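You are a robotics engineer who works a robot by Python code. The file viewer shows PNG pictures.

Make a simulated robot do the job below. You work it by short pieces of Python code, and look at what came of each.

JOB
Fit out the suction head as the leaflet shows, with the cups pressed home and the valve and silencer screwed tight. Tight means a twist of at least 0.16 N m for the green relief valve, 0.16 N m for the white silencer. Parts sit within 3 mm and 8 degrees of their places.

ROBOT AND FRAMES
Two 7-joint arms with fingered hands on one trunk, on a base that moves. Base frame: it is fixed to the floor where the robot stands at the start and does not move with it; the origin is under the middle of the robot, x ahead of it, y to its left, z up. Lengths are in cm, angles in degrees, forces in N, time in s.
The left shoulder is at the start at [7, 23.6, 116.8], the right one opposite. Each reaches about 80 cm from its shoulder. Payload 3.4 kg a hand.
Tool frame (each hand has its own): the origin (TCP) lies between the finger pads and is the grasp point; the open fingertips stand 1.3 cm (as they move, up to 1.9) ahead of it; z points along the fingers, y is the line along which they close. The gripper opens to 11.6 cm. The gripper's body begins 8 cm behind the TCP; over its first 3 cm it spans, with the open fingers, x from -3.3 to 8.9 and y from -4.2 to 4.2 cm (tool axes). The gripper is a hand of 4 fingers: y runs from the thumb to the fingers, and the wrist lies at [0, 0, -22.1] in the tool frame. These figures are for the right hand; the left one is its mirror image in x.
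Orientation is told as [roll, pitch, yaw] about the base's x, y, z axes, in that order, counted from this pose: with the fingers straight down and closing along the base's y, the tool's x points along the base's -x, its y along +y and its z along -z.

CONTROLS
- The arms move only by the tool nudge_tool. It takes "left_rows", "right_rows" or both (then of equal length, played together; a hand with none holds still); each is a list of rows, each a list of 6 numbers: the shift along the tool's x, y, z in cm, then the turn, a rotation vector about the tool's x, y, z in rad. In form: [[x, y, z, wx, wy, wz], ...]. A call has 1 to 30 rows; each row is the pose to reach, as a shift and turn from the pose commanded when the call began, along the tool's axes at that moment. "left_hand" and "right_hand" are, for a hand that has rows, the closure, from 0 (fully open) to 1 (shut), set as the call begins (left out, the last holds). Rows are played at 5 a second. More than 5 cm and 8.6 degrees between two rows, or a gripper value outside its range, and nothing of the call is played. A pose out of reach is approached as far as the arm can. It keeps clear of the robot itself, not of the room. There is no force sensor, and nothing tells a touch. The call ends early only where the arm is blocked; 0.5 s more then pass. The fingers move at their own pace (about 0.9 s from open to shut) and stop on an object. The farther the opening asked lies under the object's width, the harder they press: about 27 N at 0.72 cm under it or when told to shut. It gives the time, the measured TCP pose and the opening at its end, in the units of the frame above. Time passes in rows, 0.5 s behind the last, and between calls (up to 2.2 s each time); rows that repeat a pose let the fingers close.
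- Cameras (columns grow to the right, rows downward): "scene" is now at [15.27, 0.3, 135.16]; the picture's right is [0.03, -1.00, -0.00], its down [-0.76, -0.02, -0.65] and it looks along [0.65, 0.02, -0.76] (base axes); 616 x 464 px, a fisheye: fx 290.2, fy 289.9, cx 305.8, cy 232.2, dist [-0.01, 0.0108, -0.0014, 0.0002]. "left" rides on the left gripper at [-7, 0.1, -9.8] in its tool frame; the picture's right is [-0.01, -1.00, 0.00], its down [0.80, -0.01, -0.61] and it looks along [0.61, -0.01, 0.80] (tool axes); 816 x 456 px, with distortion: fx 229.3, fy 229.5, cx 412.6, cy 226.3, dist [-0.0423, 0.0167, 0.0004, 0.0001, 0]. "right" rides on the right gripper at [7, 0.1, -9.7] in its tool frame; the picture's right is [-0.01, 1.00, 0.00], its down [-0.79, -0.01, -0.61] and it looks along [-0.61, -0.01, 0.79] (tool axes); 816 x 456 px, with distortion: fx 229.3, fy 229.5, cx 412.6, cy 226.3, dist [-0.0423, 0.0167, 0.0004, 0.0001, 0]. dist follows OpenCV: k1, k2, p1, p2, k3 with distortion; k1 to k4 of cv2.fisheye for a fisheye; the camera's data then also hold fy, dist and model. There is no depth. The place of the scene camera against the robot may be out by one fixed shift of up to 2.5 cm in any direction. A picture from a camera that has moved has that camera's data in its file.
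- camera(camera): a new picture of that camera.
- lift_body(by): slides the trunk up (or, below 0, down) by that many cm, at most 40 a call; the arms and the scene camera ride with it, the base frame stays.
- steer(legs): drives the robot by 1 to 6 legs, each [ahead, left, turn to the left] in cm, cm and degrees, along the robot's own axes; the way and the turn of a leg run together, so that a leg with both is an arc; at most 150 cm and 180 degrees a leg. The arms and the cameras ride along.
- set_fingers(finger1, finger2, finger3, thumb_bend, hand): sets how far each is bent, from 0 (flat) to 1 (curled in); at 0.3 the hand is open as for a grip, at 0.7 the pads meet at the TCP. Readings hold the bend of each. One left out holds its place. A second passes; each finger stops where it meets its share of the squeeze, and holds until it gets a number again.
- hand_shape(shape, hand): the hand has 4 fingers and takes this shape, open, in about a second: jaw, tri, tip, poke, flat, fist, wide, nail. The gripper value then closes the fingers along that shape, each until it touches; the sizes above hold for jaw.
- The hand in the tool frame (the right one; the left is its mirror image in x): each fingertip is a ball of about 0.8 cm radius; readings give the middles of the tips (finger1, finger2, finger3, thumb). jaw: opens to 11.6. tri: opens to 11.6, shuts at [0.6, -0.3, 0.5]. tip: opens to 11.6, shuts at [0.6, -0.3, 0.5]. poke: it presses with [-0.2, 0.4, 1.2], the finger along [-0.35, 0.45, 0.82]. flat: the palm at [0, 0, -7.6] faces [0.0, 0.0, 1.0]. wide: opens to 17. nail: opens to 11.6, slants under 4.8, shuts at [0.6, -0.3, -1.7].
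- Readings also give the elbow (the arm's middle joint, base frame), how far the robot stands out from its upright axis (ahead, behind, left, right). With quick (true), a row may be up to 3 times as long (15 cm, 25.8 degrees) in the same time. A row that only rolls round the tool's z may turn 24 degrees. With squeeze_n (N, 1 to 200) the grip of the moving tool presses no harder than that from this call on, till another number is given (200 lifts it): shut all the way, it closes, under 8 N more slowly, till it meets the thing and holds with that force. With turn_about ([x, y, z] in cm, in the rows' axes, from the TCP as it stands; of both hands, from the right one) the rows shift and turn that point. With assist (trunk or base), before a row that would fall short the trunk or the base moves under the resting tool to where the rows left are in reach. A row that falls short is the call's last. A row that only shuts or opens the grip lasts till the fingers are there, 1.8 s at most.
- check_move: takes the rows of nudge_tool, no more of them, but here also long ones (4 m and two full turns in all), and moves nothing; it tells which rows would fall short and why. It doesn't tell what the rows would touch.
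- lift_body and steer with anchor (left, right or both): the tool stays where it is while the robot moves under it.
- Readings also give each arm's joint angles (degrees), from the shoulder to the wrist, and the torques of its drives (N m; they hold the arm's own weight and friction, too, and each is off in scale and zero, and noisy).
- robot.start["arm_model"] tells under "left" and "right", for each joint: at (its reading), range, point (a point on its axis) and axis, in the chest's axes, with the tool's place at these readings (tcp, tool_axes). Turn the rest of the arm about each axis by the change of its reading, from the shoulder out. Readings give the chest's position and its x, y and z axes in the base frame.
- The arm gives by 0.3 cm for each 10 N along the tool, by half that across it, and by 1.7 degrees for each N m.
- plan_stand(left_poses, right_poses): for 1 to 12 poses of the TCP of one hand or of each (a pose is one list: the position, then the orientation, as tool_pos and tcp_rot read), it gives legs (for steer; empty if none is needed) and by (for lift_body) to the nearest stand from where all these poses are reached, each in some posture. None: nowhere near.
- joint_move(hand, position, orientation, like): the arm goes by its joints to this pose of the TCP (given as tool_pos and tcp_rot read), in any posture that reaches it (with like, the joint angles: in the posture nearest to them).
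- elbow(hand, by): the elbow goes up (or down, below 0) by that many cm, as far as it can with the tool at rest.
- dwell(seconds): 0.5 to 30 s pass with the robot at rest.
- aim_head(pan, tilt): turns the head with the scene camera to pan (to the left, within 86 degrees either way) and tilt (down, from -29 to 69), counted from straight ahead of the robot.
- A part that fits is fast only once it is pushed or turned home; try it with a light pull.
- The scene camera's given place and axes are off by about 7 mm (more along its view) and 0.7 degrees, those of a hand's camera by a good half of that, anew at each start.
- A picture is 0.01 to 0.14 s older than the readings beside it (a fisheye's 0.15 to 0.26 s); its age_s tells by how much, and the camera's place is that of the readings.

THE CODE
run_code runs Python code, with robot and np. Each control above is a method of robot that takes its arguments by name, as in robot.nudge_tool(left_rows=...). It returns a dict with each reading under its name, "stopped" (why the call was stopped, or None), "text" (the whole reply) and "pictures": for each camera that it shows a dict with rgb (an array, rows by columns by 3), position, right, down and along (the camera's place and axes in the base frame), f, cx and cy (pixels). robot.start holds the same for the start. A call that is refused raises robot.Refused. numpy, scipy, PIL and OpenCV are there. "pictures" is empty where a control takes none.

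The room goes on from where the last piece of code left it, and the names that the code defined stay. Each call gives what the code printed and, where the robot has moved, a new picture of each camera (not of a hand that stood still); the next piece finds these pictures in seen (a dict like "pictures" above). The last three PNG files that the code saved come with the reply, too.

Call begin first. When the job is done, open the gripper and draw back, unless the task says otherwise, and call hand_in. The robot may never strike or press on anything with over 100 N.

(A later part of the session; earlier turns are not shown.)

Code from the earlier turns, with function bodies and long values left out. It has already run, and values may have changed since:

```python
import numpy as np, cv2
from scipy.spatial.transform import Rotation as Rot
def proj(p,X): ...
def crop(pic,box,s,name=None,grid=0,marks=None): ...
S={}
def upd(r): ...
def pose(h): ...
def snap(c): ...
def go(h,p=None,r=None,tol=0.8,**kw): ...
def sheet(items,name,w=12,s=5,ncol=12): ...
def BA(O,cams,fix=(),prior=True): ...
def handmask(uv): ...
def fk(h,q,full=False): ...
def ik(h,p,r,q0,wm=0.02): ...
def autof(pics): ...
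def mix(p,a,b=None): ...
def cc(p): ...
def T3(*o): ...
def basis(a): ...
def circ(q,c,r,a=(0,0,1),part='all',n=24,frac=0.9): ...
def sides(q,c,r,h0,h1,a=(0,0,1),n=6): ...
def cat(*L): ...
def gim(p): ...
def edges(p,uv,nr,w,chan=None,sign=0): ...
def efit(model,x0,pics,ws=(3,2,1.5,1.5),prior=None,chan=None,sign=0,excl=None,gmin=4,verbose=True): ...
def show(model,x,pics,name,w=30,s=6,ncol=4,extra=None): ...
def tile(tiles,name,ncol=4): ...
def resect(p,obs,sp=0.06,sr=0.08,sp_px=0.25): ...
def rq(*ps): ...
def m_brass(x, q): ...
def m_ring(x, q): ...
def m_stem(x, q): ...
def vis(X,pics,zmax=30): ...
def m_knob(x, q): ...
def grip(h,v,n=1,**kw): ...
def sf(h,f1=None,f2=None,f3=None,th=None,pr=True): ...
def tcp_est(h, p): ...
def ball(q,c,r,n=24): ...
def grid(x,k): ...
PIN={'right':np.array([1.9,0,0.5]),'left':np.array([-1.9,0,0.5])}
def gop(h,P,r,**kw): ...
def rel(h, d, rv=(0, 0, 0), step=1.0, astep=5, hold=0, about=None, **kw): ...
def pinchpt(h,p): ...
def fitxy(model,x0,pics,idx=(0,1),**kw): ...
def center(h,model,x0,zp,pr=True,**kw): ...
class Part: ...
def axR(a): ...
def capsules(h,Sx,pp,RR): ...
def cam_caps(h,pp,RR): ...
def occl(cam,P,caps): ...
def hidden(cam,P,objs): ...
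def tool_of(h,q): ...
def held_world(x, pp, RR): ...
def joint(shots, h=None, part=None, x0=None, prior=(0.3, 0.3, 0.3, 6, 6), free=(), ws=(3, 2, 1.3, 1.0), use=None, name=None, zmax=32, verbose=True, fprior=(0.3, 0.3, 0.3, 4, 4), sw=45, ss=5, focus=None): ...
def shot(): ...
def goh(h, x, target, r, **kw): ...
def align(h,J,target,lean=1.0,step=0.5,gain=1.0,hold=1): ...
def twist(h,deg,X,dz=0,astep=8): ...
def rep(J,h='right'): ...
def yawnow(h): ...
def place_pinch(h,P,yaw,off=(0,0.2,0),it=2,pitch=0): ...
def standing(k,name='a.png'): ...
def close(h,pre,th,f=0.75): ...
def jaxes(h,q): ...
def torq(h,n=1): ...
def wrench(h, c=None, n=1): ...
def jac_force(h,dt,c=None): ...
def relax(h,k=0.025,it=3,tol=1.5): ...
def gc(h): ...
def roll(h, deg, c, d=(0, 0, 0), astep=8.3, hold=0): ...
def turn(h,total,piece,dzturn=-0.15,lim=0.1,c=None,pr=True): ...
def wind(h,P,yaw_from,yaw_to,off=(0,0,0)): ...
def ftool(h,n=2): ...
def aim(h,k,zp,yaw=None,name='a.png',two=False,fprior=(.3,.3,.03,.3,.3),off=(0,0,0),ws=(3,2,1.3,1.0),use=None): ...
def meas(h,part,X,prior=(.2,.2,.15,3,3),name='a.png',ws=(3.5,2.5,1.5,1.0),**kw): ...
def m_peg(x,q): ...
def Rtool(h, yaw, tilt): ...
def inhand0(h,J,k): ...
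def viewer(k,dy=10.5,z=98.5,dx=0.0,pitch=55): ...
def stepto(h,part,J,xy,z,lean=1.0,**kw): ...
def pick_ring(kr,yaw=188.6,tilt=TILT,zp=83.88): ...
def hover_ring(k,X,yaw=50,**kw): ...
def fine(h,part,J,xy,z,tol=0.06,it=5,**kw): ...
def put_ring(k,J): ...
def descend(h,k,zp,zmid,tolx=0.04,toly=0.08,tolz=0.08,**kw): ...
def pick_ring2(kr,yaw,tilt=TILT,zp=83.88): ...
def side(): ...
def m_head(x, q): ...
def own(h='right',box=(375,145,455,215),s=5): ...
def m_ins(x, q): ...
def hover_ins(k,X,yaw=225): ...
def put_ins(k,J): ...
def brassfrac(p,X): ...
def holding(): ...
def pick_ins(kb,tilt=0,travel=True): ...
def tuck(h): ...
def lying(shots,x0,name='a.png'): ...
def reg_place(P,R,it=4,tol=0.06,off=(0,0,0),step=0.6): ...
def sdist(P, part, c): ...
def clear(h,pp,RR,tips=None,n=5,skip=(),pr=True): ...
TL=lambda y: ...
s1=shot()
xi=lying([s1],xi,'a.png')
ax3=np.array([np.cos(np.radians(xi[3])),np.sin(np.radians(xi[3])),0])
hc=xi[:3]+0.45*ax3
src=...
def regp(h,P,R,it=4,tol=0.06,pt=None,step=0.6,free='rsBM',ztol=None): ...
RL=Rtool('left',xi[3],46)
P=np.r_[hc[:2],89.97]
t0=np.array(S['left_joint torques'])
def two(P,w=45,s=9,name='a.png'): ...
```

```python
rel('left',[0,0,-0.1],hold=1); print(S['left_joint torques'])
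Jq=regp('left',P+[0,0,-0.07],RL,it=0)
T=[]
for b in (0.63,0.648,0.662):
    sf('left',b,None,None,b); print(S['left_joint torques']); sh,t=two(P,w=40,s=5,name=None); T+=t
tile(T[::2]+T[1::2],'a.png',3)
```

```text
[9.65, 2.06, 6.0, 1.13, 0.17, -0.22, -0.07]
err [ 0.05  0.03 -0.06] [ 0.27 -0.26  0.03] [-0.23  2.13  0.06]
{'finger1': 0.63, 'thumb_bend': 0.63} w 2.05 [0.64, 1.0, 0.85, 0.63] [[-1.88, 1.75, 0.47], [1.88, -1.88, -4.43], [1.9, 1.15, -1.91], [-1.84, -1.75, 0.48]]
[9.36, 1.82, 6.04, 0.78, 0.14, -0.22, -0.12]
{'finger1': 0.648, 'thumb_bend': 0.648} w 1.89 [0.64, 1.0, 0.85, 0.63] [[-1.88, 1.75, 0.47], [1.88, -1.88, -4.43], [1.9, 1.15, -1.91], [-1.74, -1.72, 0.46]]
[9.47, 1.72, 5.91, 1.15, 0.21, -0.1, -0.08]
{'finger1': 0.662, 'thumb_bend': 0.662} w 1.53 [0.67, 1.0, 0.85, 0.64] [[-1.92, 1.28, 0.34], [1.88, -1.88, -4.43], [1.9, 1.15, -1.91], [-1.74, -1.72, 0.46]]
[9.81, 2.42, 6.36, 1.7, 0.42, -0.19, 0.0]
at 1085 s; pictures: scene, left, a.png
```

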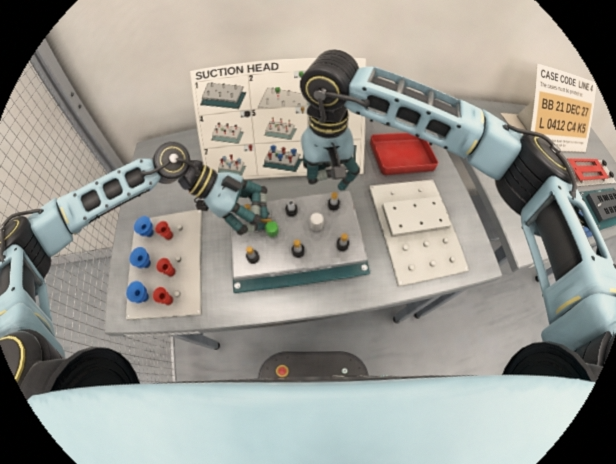

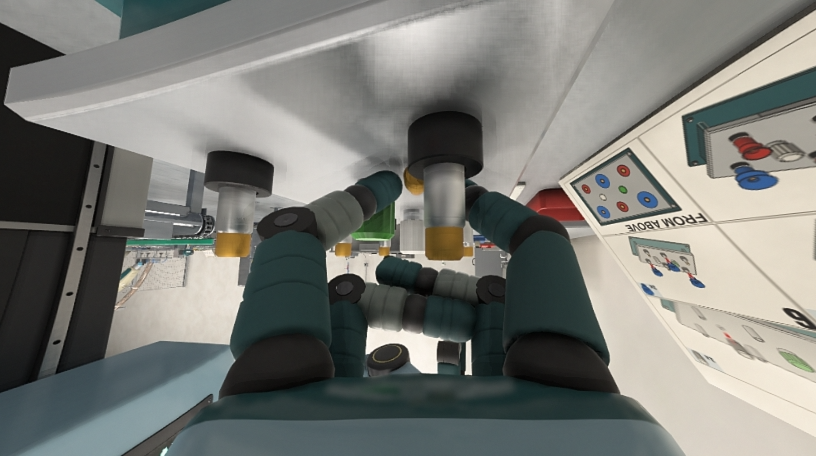

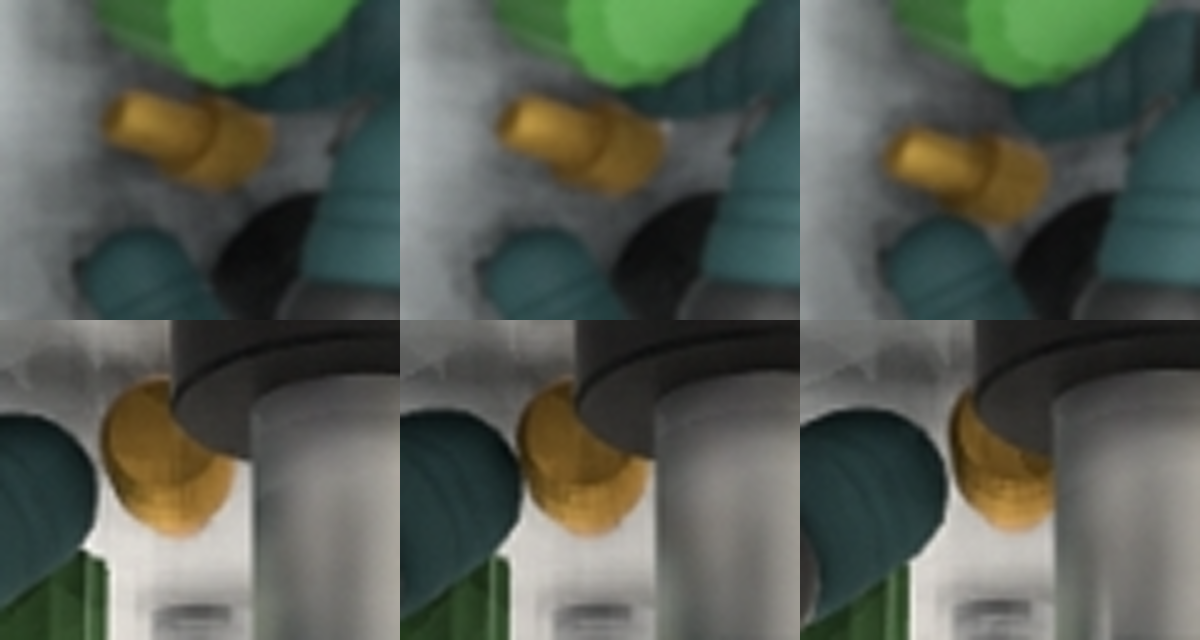

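```python
def rel_ins(xi):
    sh=shot(); Jq=joint([sh],free=['rsBM'],fprior=(.02,.02,.02,.3,.3),verbose=False); q=Jq['Q'][0]
    x=fitxy(m_ins,xi,[q],idx=(0,1,3),ws=(4,3,2,1.5,1)); show(m_ins,x,Jq['Q'],'b.png',w=26,s=8)
    pp,RR=tool_of('left',Jq['Q'][1]); a=np.array([np.cos(np.radians(x[3])),np.sin(np.radians(x[3])),0]); e=np.cross([0,0,1],a)
    for i in (0,3):
        t=pp+RR@np.array(S['left_fingertips'][i])-x[:3]; print('tip',i,'axial',round(t@a,2),'across',round(t@e,2),'up',round(t[2],2))
    return x
x4=rel_ins(xi+[0.35,0,0,6,0,0,0])
```

```text
fit [64.99  1.76 92.7 ] n 38 of 38 med 0.03
tip 0 axial 0.74 across 1.22 up 0.37
tip 3 axial 0.02 across -1.7 up 0.42
at 1086 s; pictures: b.png
```

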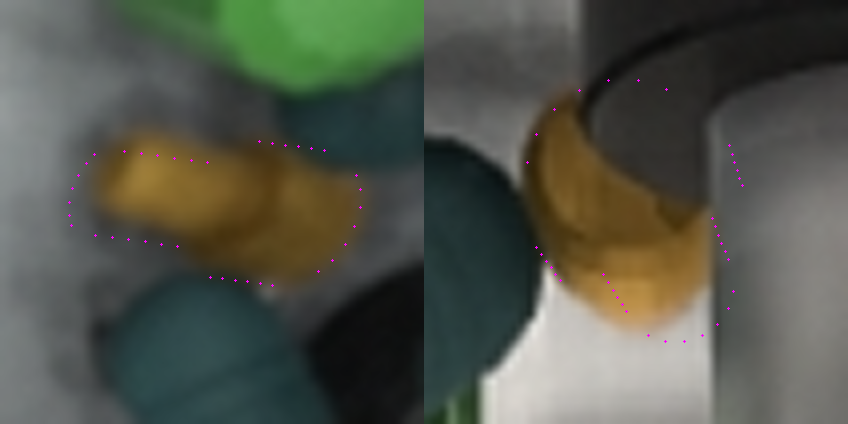

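```python
brs=lambda V:100*(V[...,0]-V[...,2])/(V[...,0]+V[...,2]+10)
def rel_ins(xi,idx=(0,1,3),sh=None):
    sh=sh or shot(); Jq=joint([sh],free=['rsBM'],fprior=(.02,.02,.02,.3,.3),verbose=False); q=Jq['Q'][0]
    x=fitxy(m_ins,xi,[q],idx=idx,ws=(5,4,3,2,1.5),chan=brs,gmin=3); show(m_ins,x,Jq['Q'],'b.png',w=26,s=8)
    pp,RR=tool_of('left',Jq['Q'][1]); a=np.array([np.cos(np.radians(x[3])),np.sin(np.radians(x[3])),0]); e=np.cross([0,0,1],a)
    for i in (0,3):
        t=pp+RR@np.array(S['left_fingertips'][i])-x[:3]; print('tip',i,'axial',round(t@a,2),'across',round(t@e,2),'up',round(t[2],2))
    return x
x4=rel_ins(xi+[0.15,0.1,0,2,0,0,0])
```

```text
fit [64.95  1.87 84.32] n 38 of 38 med 0.27
tip 0 axial 0.45 across 1.26 up 0.37
tip 3 axial 0.16 across -1.73 up 0.41
at 1086 s; pictures: b.png
```

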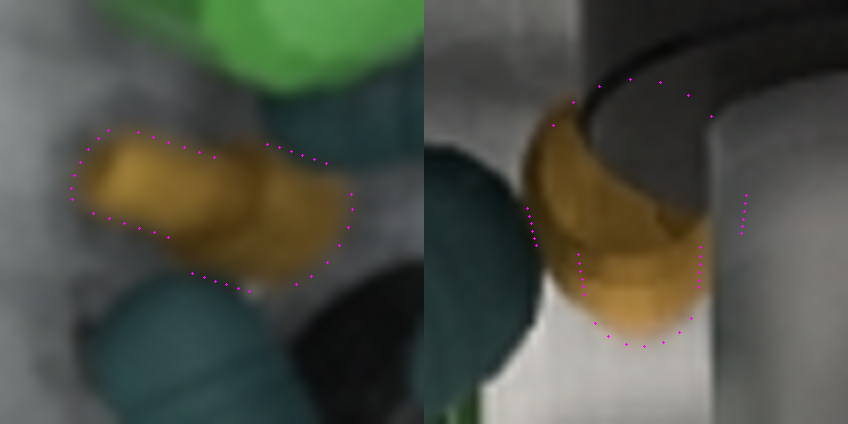

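```python
rel('left',0.17*ax3+[-0.08,0,0.03],hold=1); print(S['left_fingertips'])
x4=rel_ins(x4)
sf('left',0.672,None,None,0.668); print(S['left_joint torques'])
x4=rel_ins(x4); sh,T=two(P,w=40,s=8)
```

```text
[[-1.91, 1.28, 0.45], [1.88, -1.88, -4.43], [1.9, 1.15, -1.91], [-1.8, -1.4, 0.51]]
fit [65.02  1.91 83.84] n 38 of 38 med 0.16
tip 0 axial 0.54 across 1.39 up 0.28
tip 3 axial 0.37 across -1.29 up 0.3
{'finger1': 0.672, 'thumb_bend': 0.668} w 1.17 [0.67, 1.0, 0.85, 0.66] [[-1.91, 1.28, 0.45], [1.88, -1.88, -4.43], [1.9, 1.15, -1.91], [-1.8, -1.4, 0.51]]
[10.05, 1.87, 6.22, 1.51, 0.42, -0.19, 0.03]
fit [65.03  1.94 83.29] n 38 of 38 med 0.27
tip 0 axial 0.49 across 1.4 up 0.3
tip 3 axial 0.35 across -1.28 up 0.33
at 1088 s; pictures: scene, b.png, a.png
```

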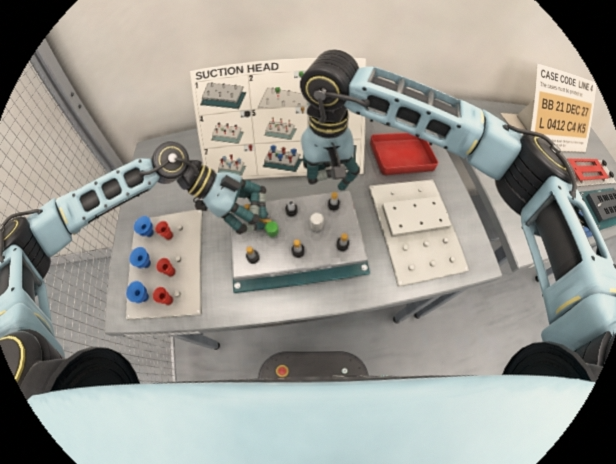

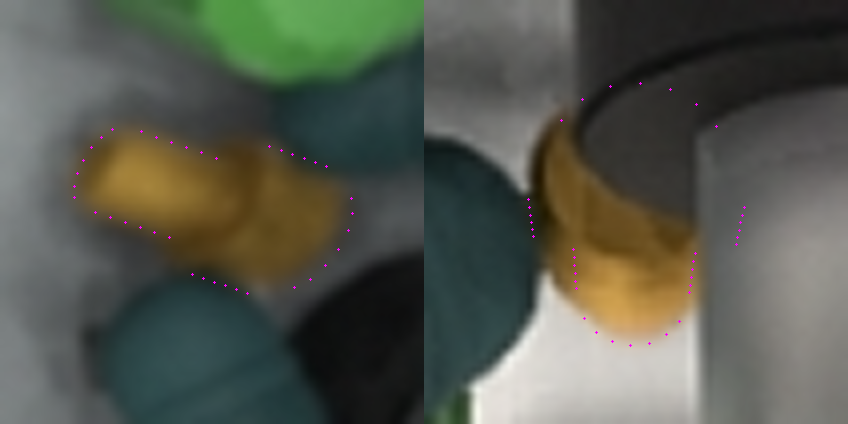

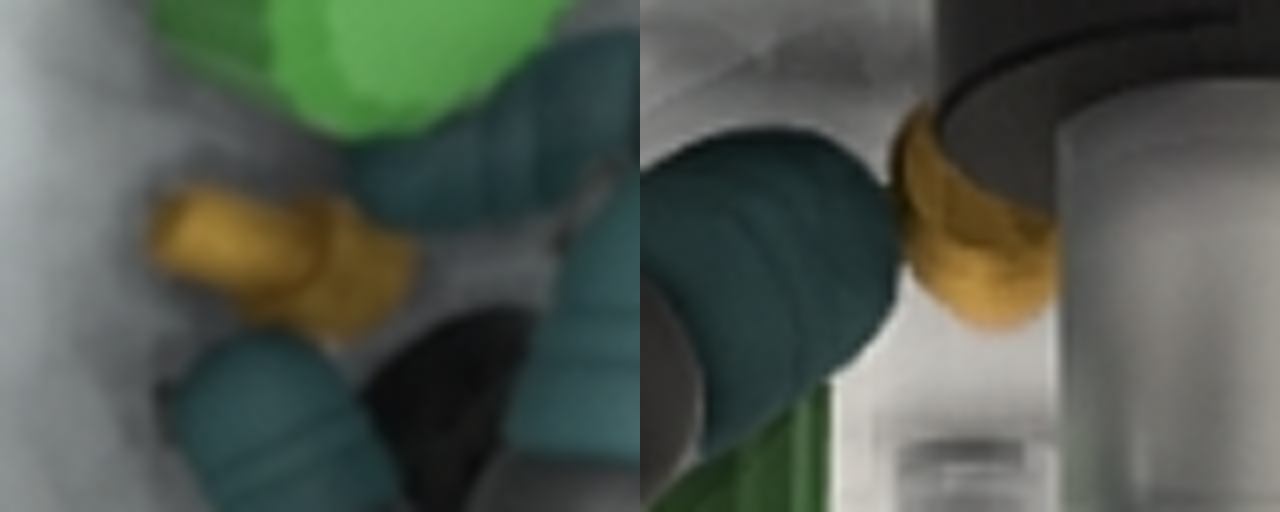

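```python
T=[]
for dz in (0.4,0.8):
    rel('left',[0,0,dz],step=0.15,hold=1); print(S['left_width'],S['left_fingertips']); P[2]+=dz; sh,t=two(P,w=40,s=7,name=None); T+=t
tile(T,'a.png',2)
```

```text
1.14 [[-1.91, 1.28, 0.45], [1.88, -1.88, -4.43], [1.9, 1.15, -1.91], [-1.8, -1.4, 0.51]]
1.13 [[-1.91, 1.28, 0.45], [1.88, -1.88, -4.43], [1.9, 1.15, -1.91], [-1.8, -1.4, 0.51]]
at 1090 s; pictures: scene, left, a.png
```

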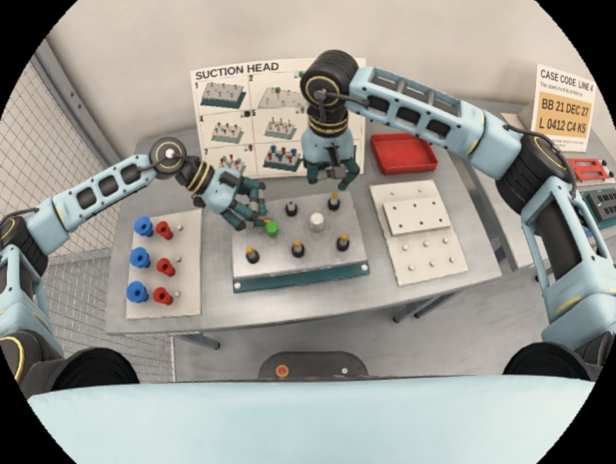

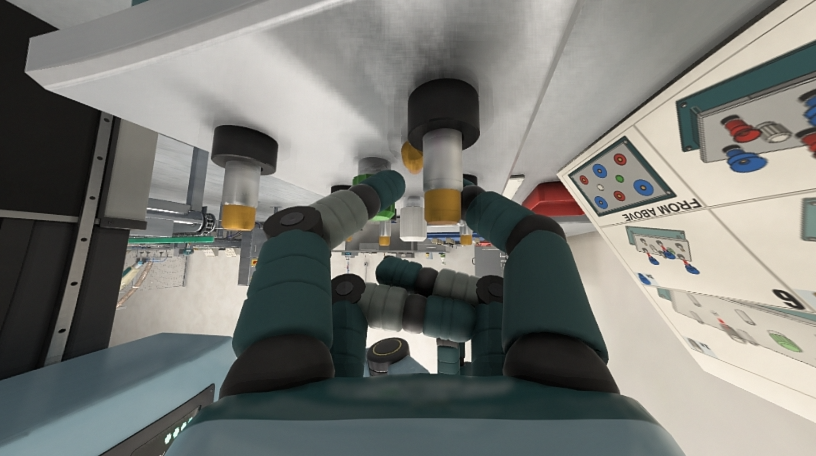

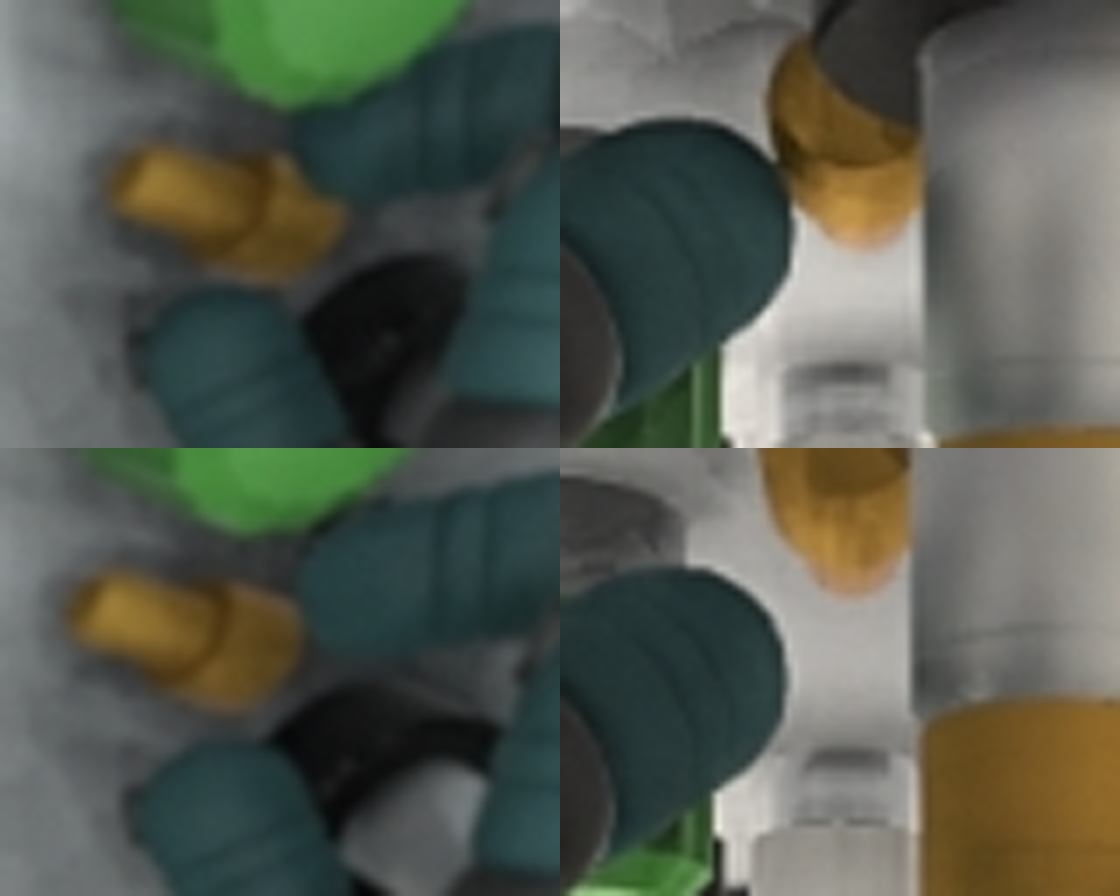

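```python
sf('left',0.62,None,None,0.62)
x4=rel_ins(x4); ax3=np.array([np.cos(np.radians(x4[3])),np.sin(np.radians(x4[3])),0]); hc=x4[:3]+0.48*ax3
P=np.r_[hc[:2],89.97]
Jq=regp('left',P+[0,0,0.25],RL,it=1,step=0.3)
for i in range(2): sf('left',0.645,None,None,0.645)
Jq=regp('left',P,RL,it=2,step=0.15); print(S['left_joint torques'])
x4=rel_ins(x4)
```

```text
{'finger1': 0.62, 'thumb_bend': 0.62} w 2.44 [0.62, 1.0, 0.85, 0.62] [[-1.87, 2.03, 0.46], [1.88, -1.88, -4.43], [1.9, 1.15, -1.91], [-1.84, -1.95, 0.5]]
fit [64.99  1.95 83.52] n 38 of 38 med 0.22
tip 0 axial 0.38 across 2.06 up 1.55
tip 3 axial 0.28 across -1.92 up 1.52
err [ 0.05  0.13 -0.97] [ 0.24 -0.26  0.05] [0.64 3.69 0.11]
err [ 0.13 -0.   -0.03] [ 0.31 -0.26  0.  ] [ 0.55  3.37 -0.01]
{'finger1': 0.645, 'thumb_bend': 0.645} w 1.85 [0.64, 1.0, 0.85, 0.64] [[-1.93, 1.68, 0.43], [1.88, -1.88, -4.43], [1.9, 1.15, -1.91], [-1.83, -1.72, 0.49]]
{'finger1': 0.645, 'thumb_bend': 0.645} w 1.83 [0.64, 1.0, 0.85, 0.64] [[-1.93, 1.68, 0.43], [1.88, -1.88, -4.43], [1.9, 1.15, -1.91], [-1.83, -1.72, 0.49]]
err [ 0.14 -0.01 -0.27] [ 0.25 -0.24  0.01] [ 0.79  3.41 -0.03]
err [-0.07 -0.1  -0.04] [ 0.34 -0.26  0.  ] [0.84 3.62 0.08]
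err [0.   0.05 0.03] [ 0.32 -0.22  0.04] [ 0.32  2.75 -0.01]
[9.93, 1.46, 6.25, 1.72, 0.31, -0.2, -0.01]
fit [64.91  1.97 87.29] n 38 of 38 med 0.15
tip 0 axial 0.62 across 1.56 up 0.27
tip 3 axial 0.24 across -1.82 up 0.29
at 1095 s; pictures: scene, left, b.png
```

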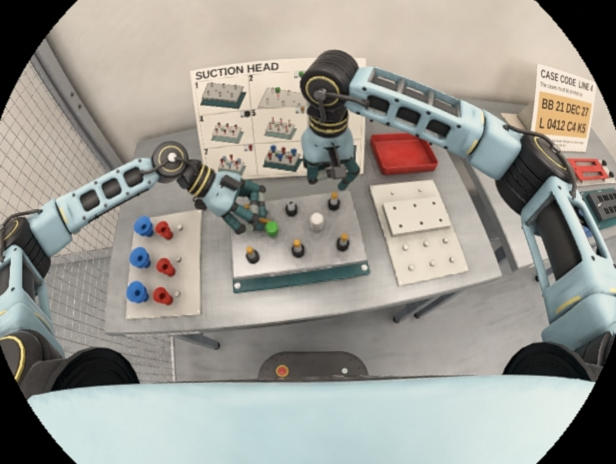

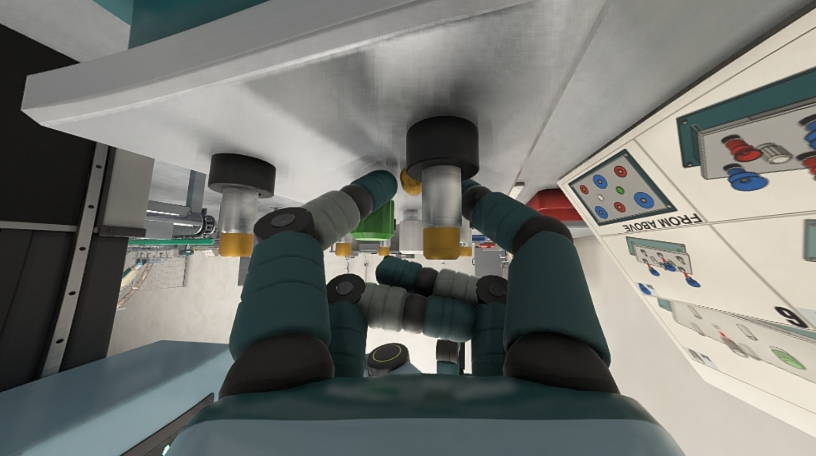

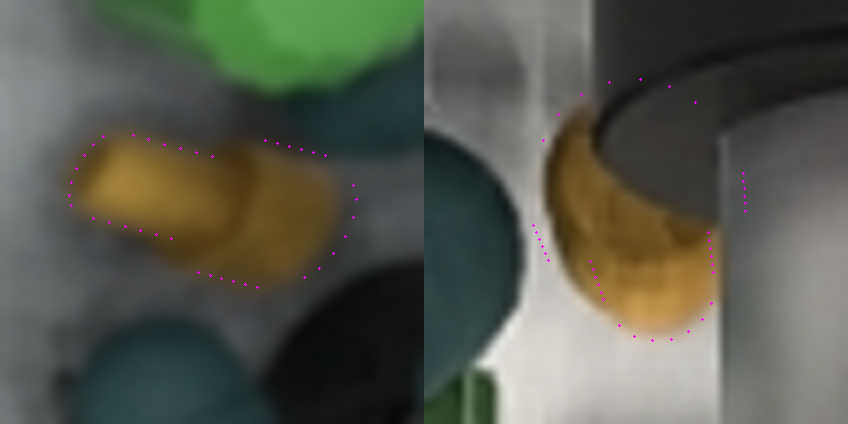

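```python
rel('left',[0,0.04,-0.05],hold=1)
for f,t in ((0.668,0.668),(0.685,0.685),(0.70,0.695)):
    sf('left',f,None,None,t); print(S['left_joint torques'])
x4=rel_ins(x4)
```

```text
{'finger1': 0.668, 'thumb_bend': 0.668} w 1.23 [0.66, 1.0, 0.85, 0.66] [[-1.81, 1.43, 0.44], [1.88, -1.88, -4.43], [1.9, 1.15, -1.91], [-1.96, -1.18, 0.4]]
[8.92, 2.68, 5.37, 1.59, 0.22, 0.01, -0.06]
{'finger1': 0.685, 'thumb_bend': 0.685} w 1.0 [0.65, 1.0, 0.85, 0.68] [[-1.86, 1.6, 0.37], [1.88, -1.88, -4.43], [1.9, 1.15, -1.91], [-2.0, -0.93, 0.46]]
[8.09, 3.13, 4.19, 1.41, 0.04, 0.21, -0.01]
{'finger1': 0.7, 'thumb_bend': 0.695} w 0.79 [0.65, 1.0, 0.85, 0.69] [[-1.85, 1.22, 0.84], [1.88, -1.88, -4.43], [1.9, 1.15, -1.91], [-2.17, -0.93, 0.38]]
[6.9, 1.89, 2.96, 0.89, -0.49, 0.22, -0.03]
fit [ 64.9    2.13 103.39] n 30 of 38 med 0.13
tip 0 axial 0.45 across 1.0 up 0.28
tip 3 axial 0.21 across -1.2 up 0.36
at 1100 s; pictures: scene, left, b.png
```

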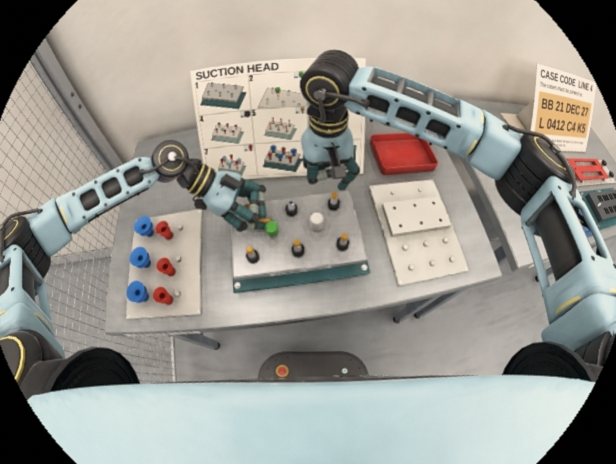

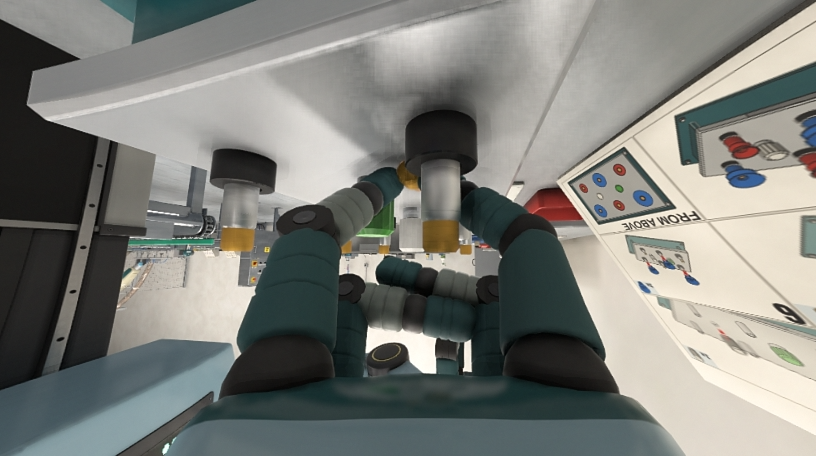

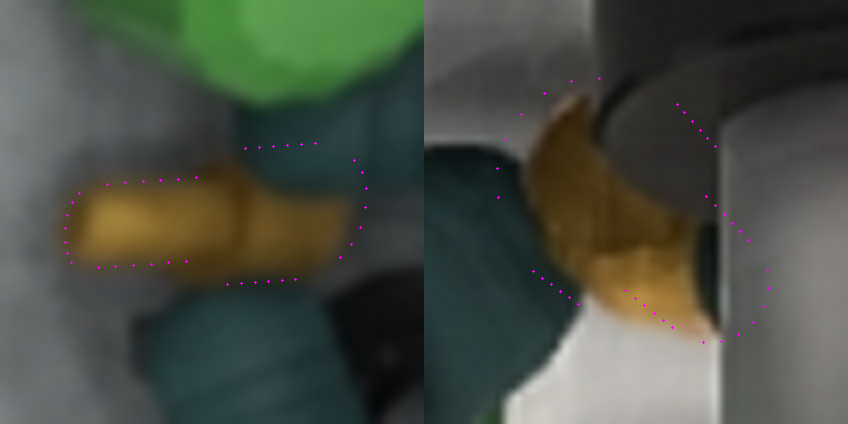

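```python
T=[]
for dz in (0.45,0.6):
    rel('left',[0,0,dz],step=0.15,hold=1); print(S['left_width'],S['left_fingertips'],S['left_joint torques']); P[2]+=dz; sh,t=two(P,w=40,s=7,name=None); T+=t
tile(T,'a.png',2)
```

```text
0.56 [[-1.9, 0.73, 0.93], [1.88, -1.88, -4.43], [1.9, 1.15, -1.91], [-2.4, -1.24, 0.27]] [8.06, 2.53, 4.78, 0.41, -0.05, 0.05, -0.1]
0.02 [[-1.84, 0.17, 0.69], [1.88, -1.88, -4.43], [1.9, 1.15, -1.91], [-2.62, -0.94, 0.06]] [9.38, 2.15, 5.65, 1.21, 0.24, 0.03, -0.01]
at 1103 s; pictures: scene, left, a.png
```

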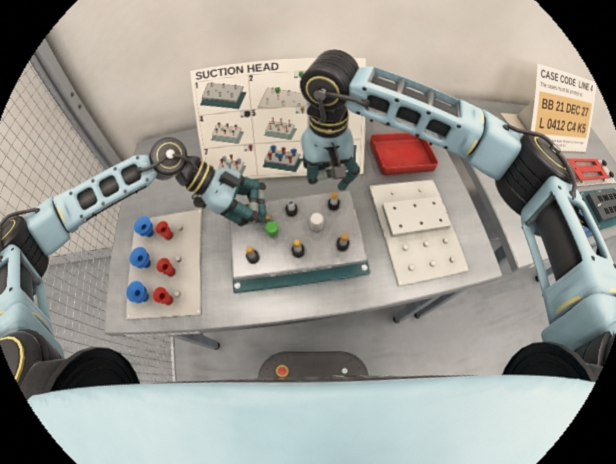

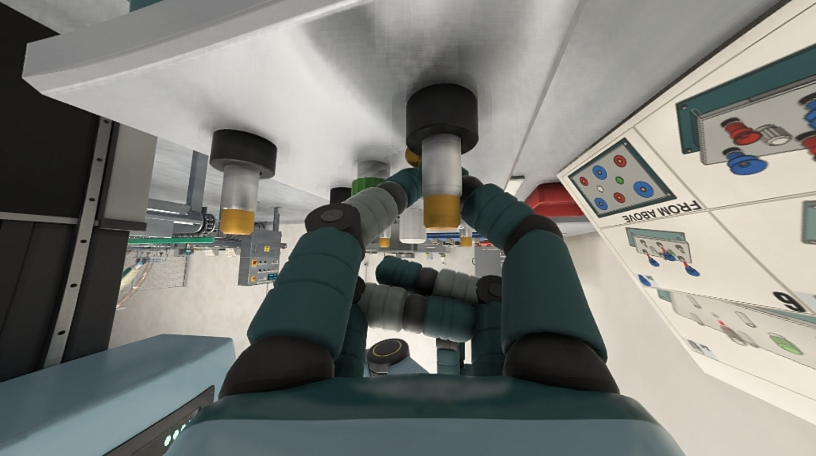

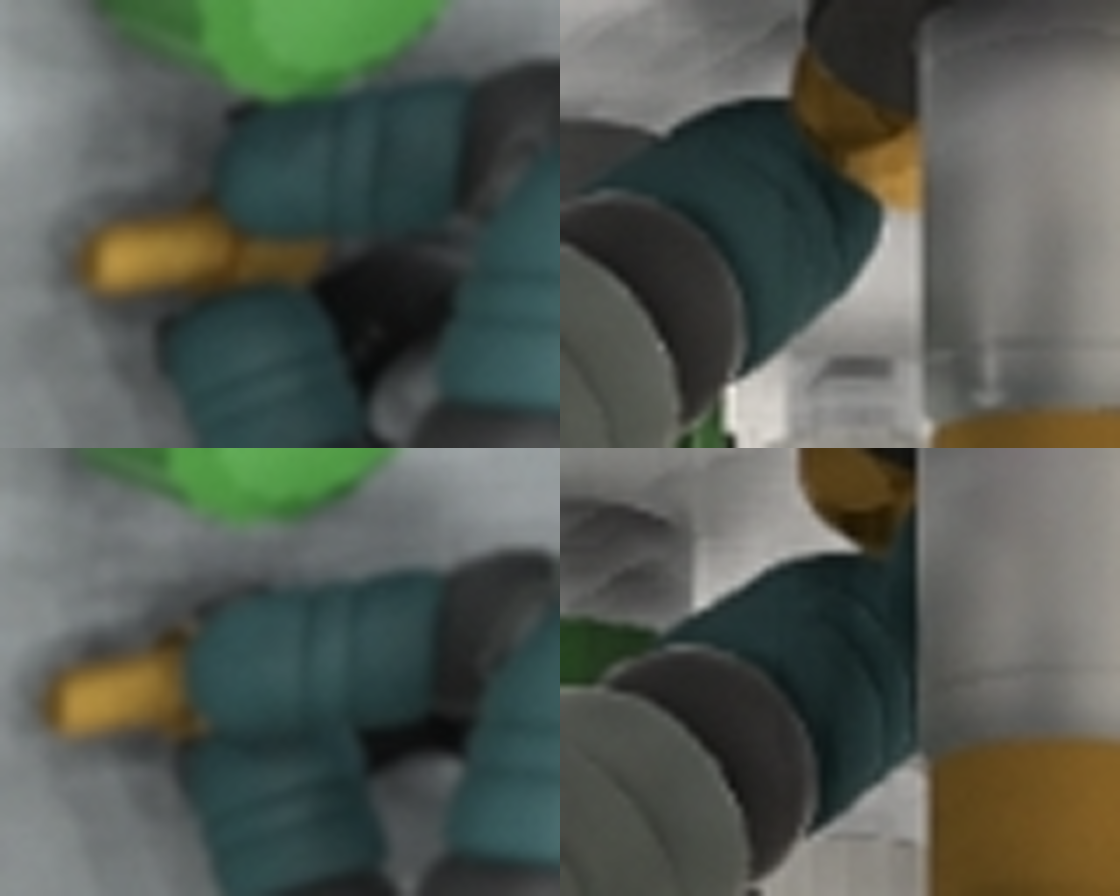

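```python
rel('left',[0,0,0.4],step=0.2); sf('left',0.62,None,None,0.62); rel('left',[0,0,6],step=0.8)
gop('left',[66,10,99],RL)
s1=shot(); x4=rel_ins(x4+[0,0,0,3,0,0,0],sh=s1)
# right hand: untuck and try the nail shape high above the plate
go('right',[67,-8,101],[0,0,8.6])
for a in (dict(f1=0.5),dict(f1=0.4),dict(f3=0.5),dict(f2=0.5),dict(f2=0.4)): sf('right',pr=False,**a)
upd(robot.hand_shape(shape='nail',hand='right')); print(S['right_width'],S['right_bend'],S['right_fingertips'])
T=[]
for v in (0.55,0.7,0.8,0.88):
    grip('right',v,3); sh=shot(); T.append(sh)
tile([crop(s['right'],(230,130,600,380),2) for s in T],'a.png',2)
```

```text
{'finger1': 0.62, 'thumb_bend': 0.62} w 2.32 [0.63, 1.0, 0.85, 0.62] [[-1.95, 1.9, 0.51], [1.88, -1.88, -4.43], [1.9, 1.15, -1.91], [-1.93, -2.0, 0.5]]
left t 1108.5 pos [66.1, 8.97, 100.75] rot [0.1, 45.7, 82.6] w 2.42 q [71.3, 67.4, -80.4, 101.5, -54.5, 67.0, 14.6]
fit [65.26  2.01 87.61] n 23 of 38 med 0.24
tip 0 axial 8.11 across 1.33 up 9.28
tip 3 axial 7.75 across -2.56 up 9.29
right t 1109.5 pos [66.98, -8.24, 100.74] rot [0.1, -0.2, 8.8] w 3.19 q [79.9, 14.7, -79.7, 90.4, -100.1, 97.3, 155.4]
11.47 [0.3, 0.31, 0.33, 0.3] [[1.97, 6.59, 0.56], [-1.83, 6.51, 0.54], [-1.87, -6.19, 0.49], [1.84, -6.51, 0.46]]
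0.55 w 5.18 [0.55, 0.55, 0.55, 0.48] [[1.9, 3.14, -1.14], [-1.91, 3.08, -1.14], [-1.86, -3.06, -1.13], [1.94, -3.2, -1.05]]
0.7 w 3.38 [0.62, 0.62, 0.62, 0.48] [[1.91, 2.52, -1.71], [-1.98, 2.49, -1.66], [-1.88, -2.38, -1.64], [1.87, -2.55, -1.66]]
0.8 w 2.28 [0.67, 0.66, 0.67, 0.48] [[1.92, 2.04, -1.69], [-1.82, 2.08, -1.76], [-1.87, -1.9, -1.7], [1.93, -1.89, -1.6]]
0.88 w 1.41 [0.71, 0.71, 0.71, 0.48] [[1.91, 1.48, -1.73], [-1.94, 1.52, -1.79], [-1.92, -1.49, -1.77], [1.88, -1.46, -1.71]]
at 1123 s; pictures: scene, right, left, b.png, a.png
```

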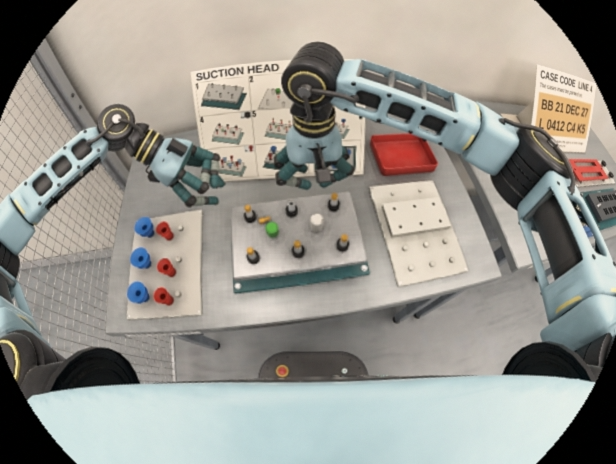

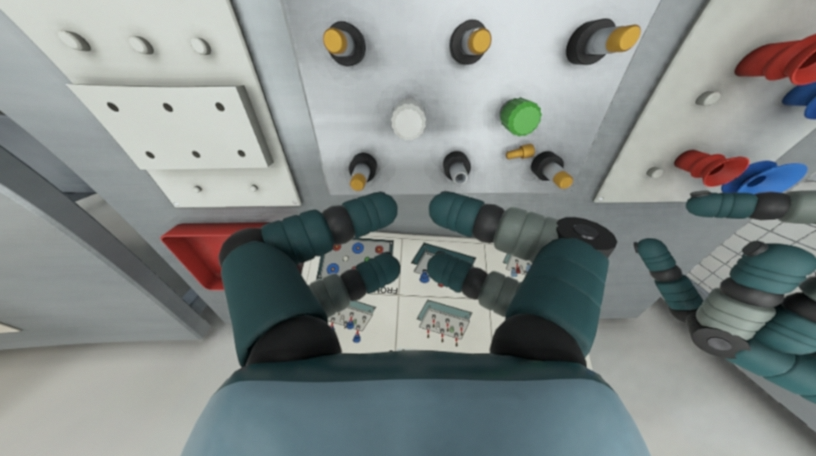

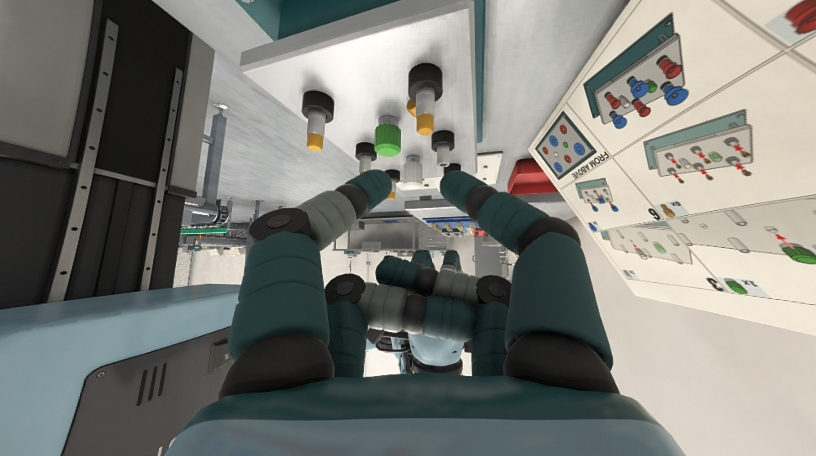

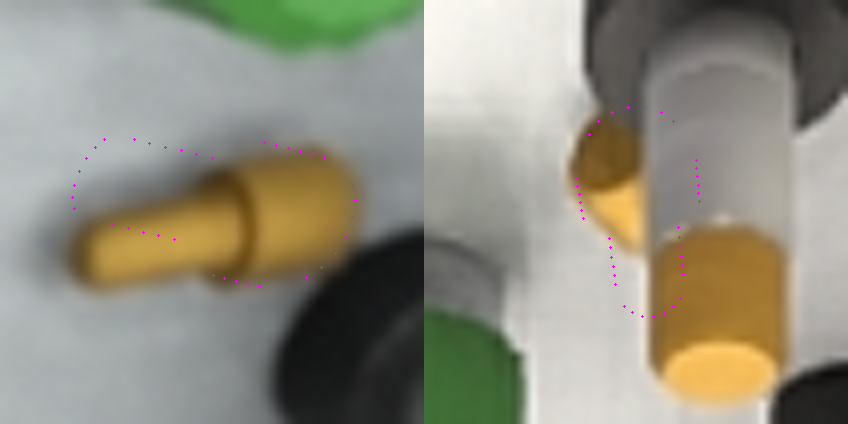

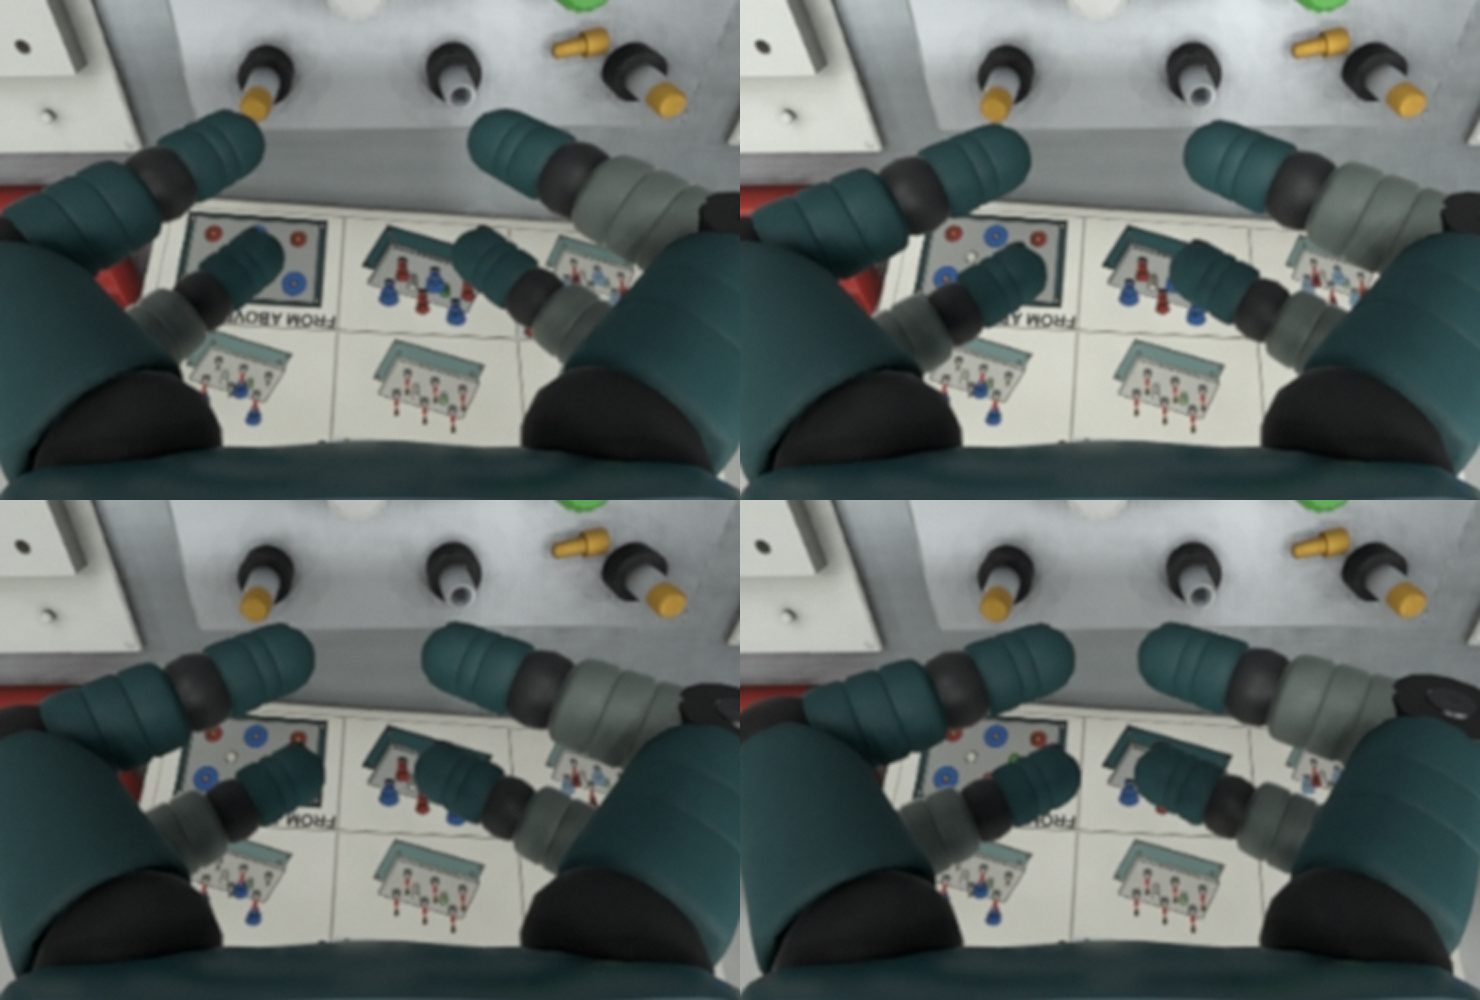

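```python
go('right',[67,-2,99.5],[0,0,90]); go('left',[67,13,102.5],[0,55,90])
T=[]
def side(lbl):
    q=cc(snap('left')); pp,RR=pose('right'); uv=proj(q,pp+RR@[-1.9,0,-1]); c=crop(q,(uv[0]-110,uv[1]-40,uv[0]+110,uv[1]+60),4); T.append(c[::-1,::-1].copy()); print(lbl,uv,np.linalg.norm(q['position']-pp))
side('nail .88')
grip('right',0.75,3); side('nail .75')
upd(robot.hand_shape(shape='tip',hand='right')); grip('right',0.88,3); side('tip .88')
tile(T,'a.png',2)
```

```text
right t 1126.4 pos [66.89, -1.69, 99.56] rot [-0.1, -0.2, 89.9] w 1.41 q [82.6, 2.1, -84.7, 77.6, -98.5, 93.0, 75.2]
left t 1127.4 pos [66.91, 13.01, 102.41] rot [-0.5, 55.1, 89.8] w 2.42 q [66.2, 74.8, -77.1, 98.7, -42.0, 64.9, 6.0]
nail .88 [411.82 203.62] 26.784515310227224
0.75 w 2.87 [0.64, 0.64, 0.64, 0.48] [[1.88, 2.35, -1.69], [-1.87, 2.28, -1.8], [-1.95, -2.15, -1.73], [1.92, -2.17, -1.67]]
nail .75 [411.96 203.9 ] 26.780361843653456
0.88 w 1.3 [0.66, 0.66, 0.66, 0.66] [[1.87, 1.39, 0.5], [-1.93, 1.45, 0.33], [-1.89, -1.45, 0.46], [1.92, -1.33, 0.54]]
tip .88 [411.96 203.91] 26.786531903919606
at 1132 s; pictures: scene, right, left, a.png
```

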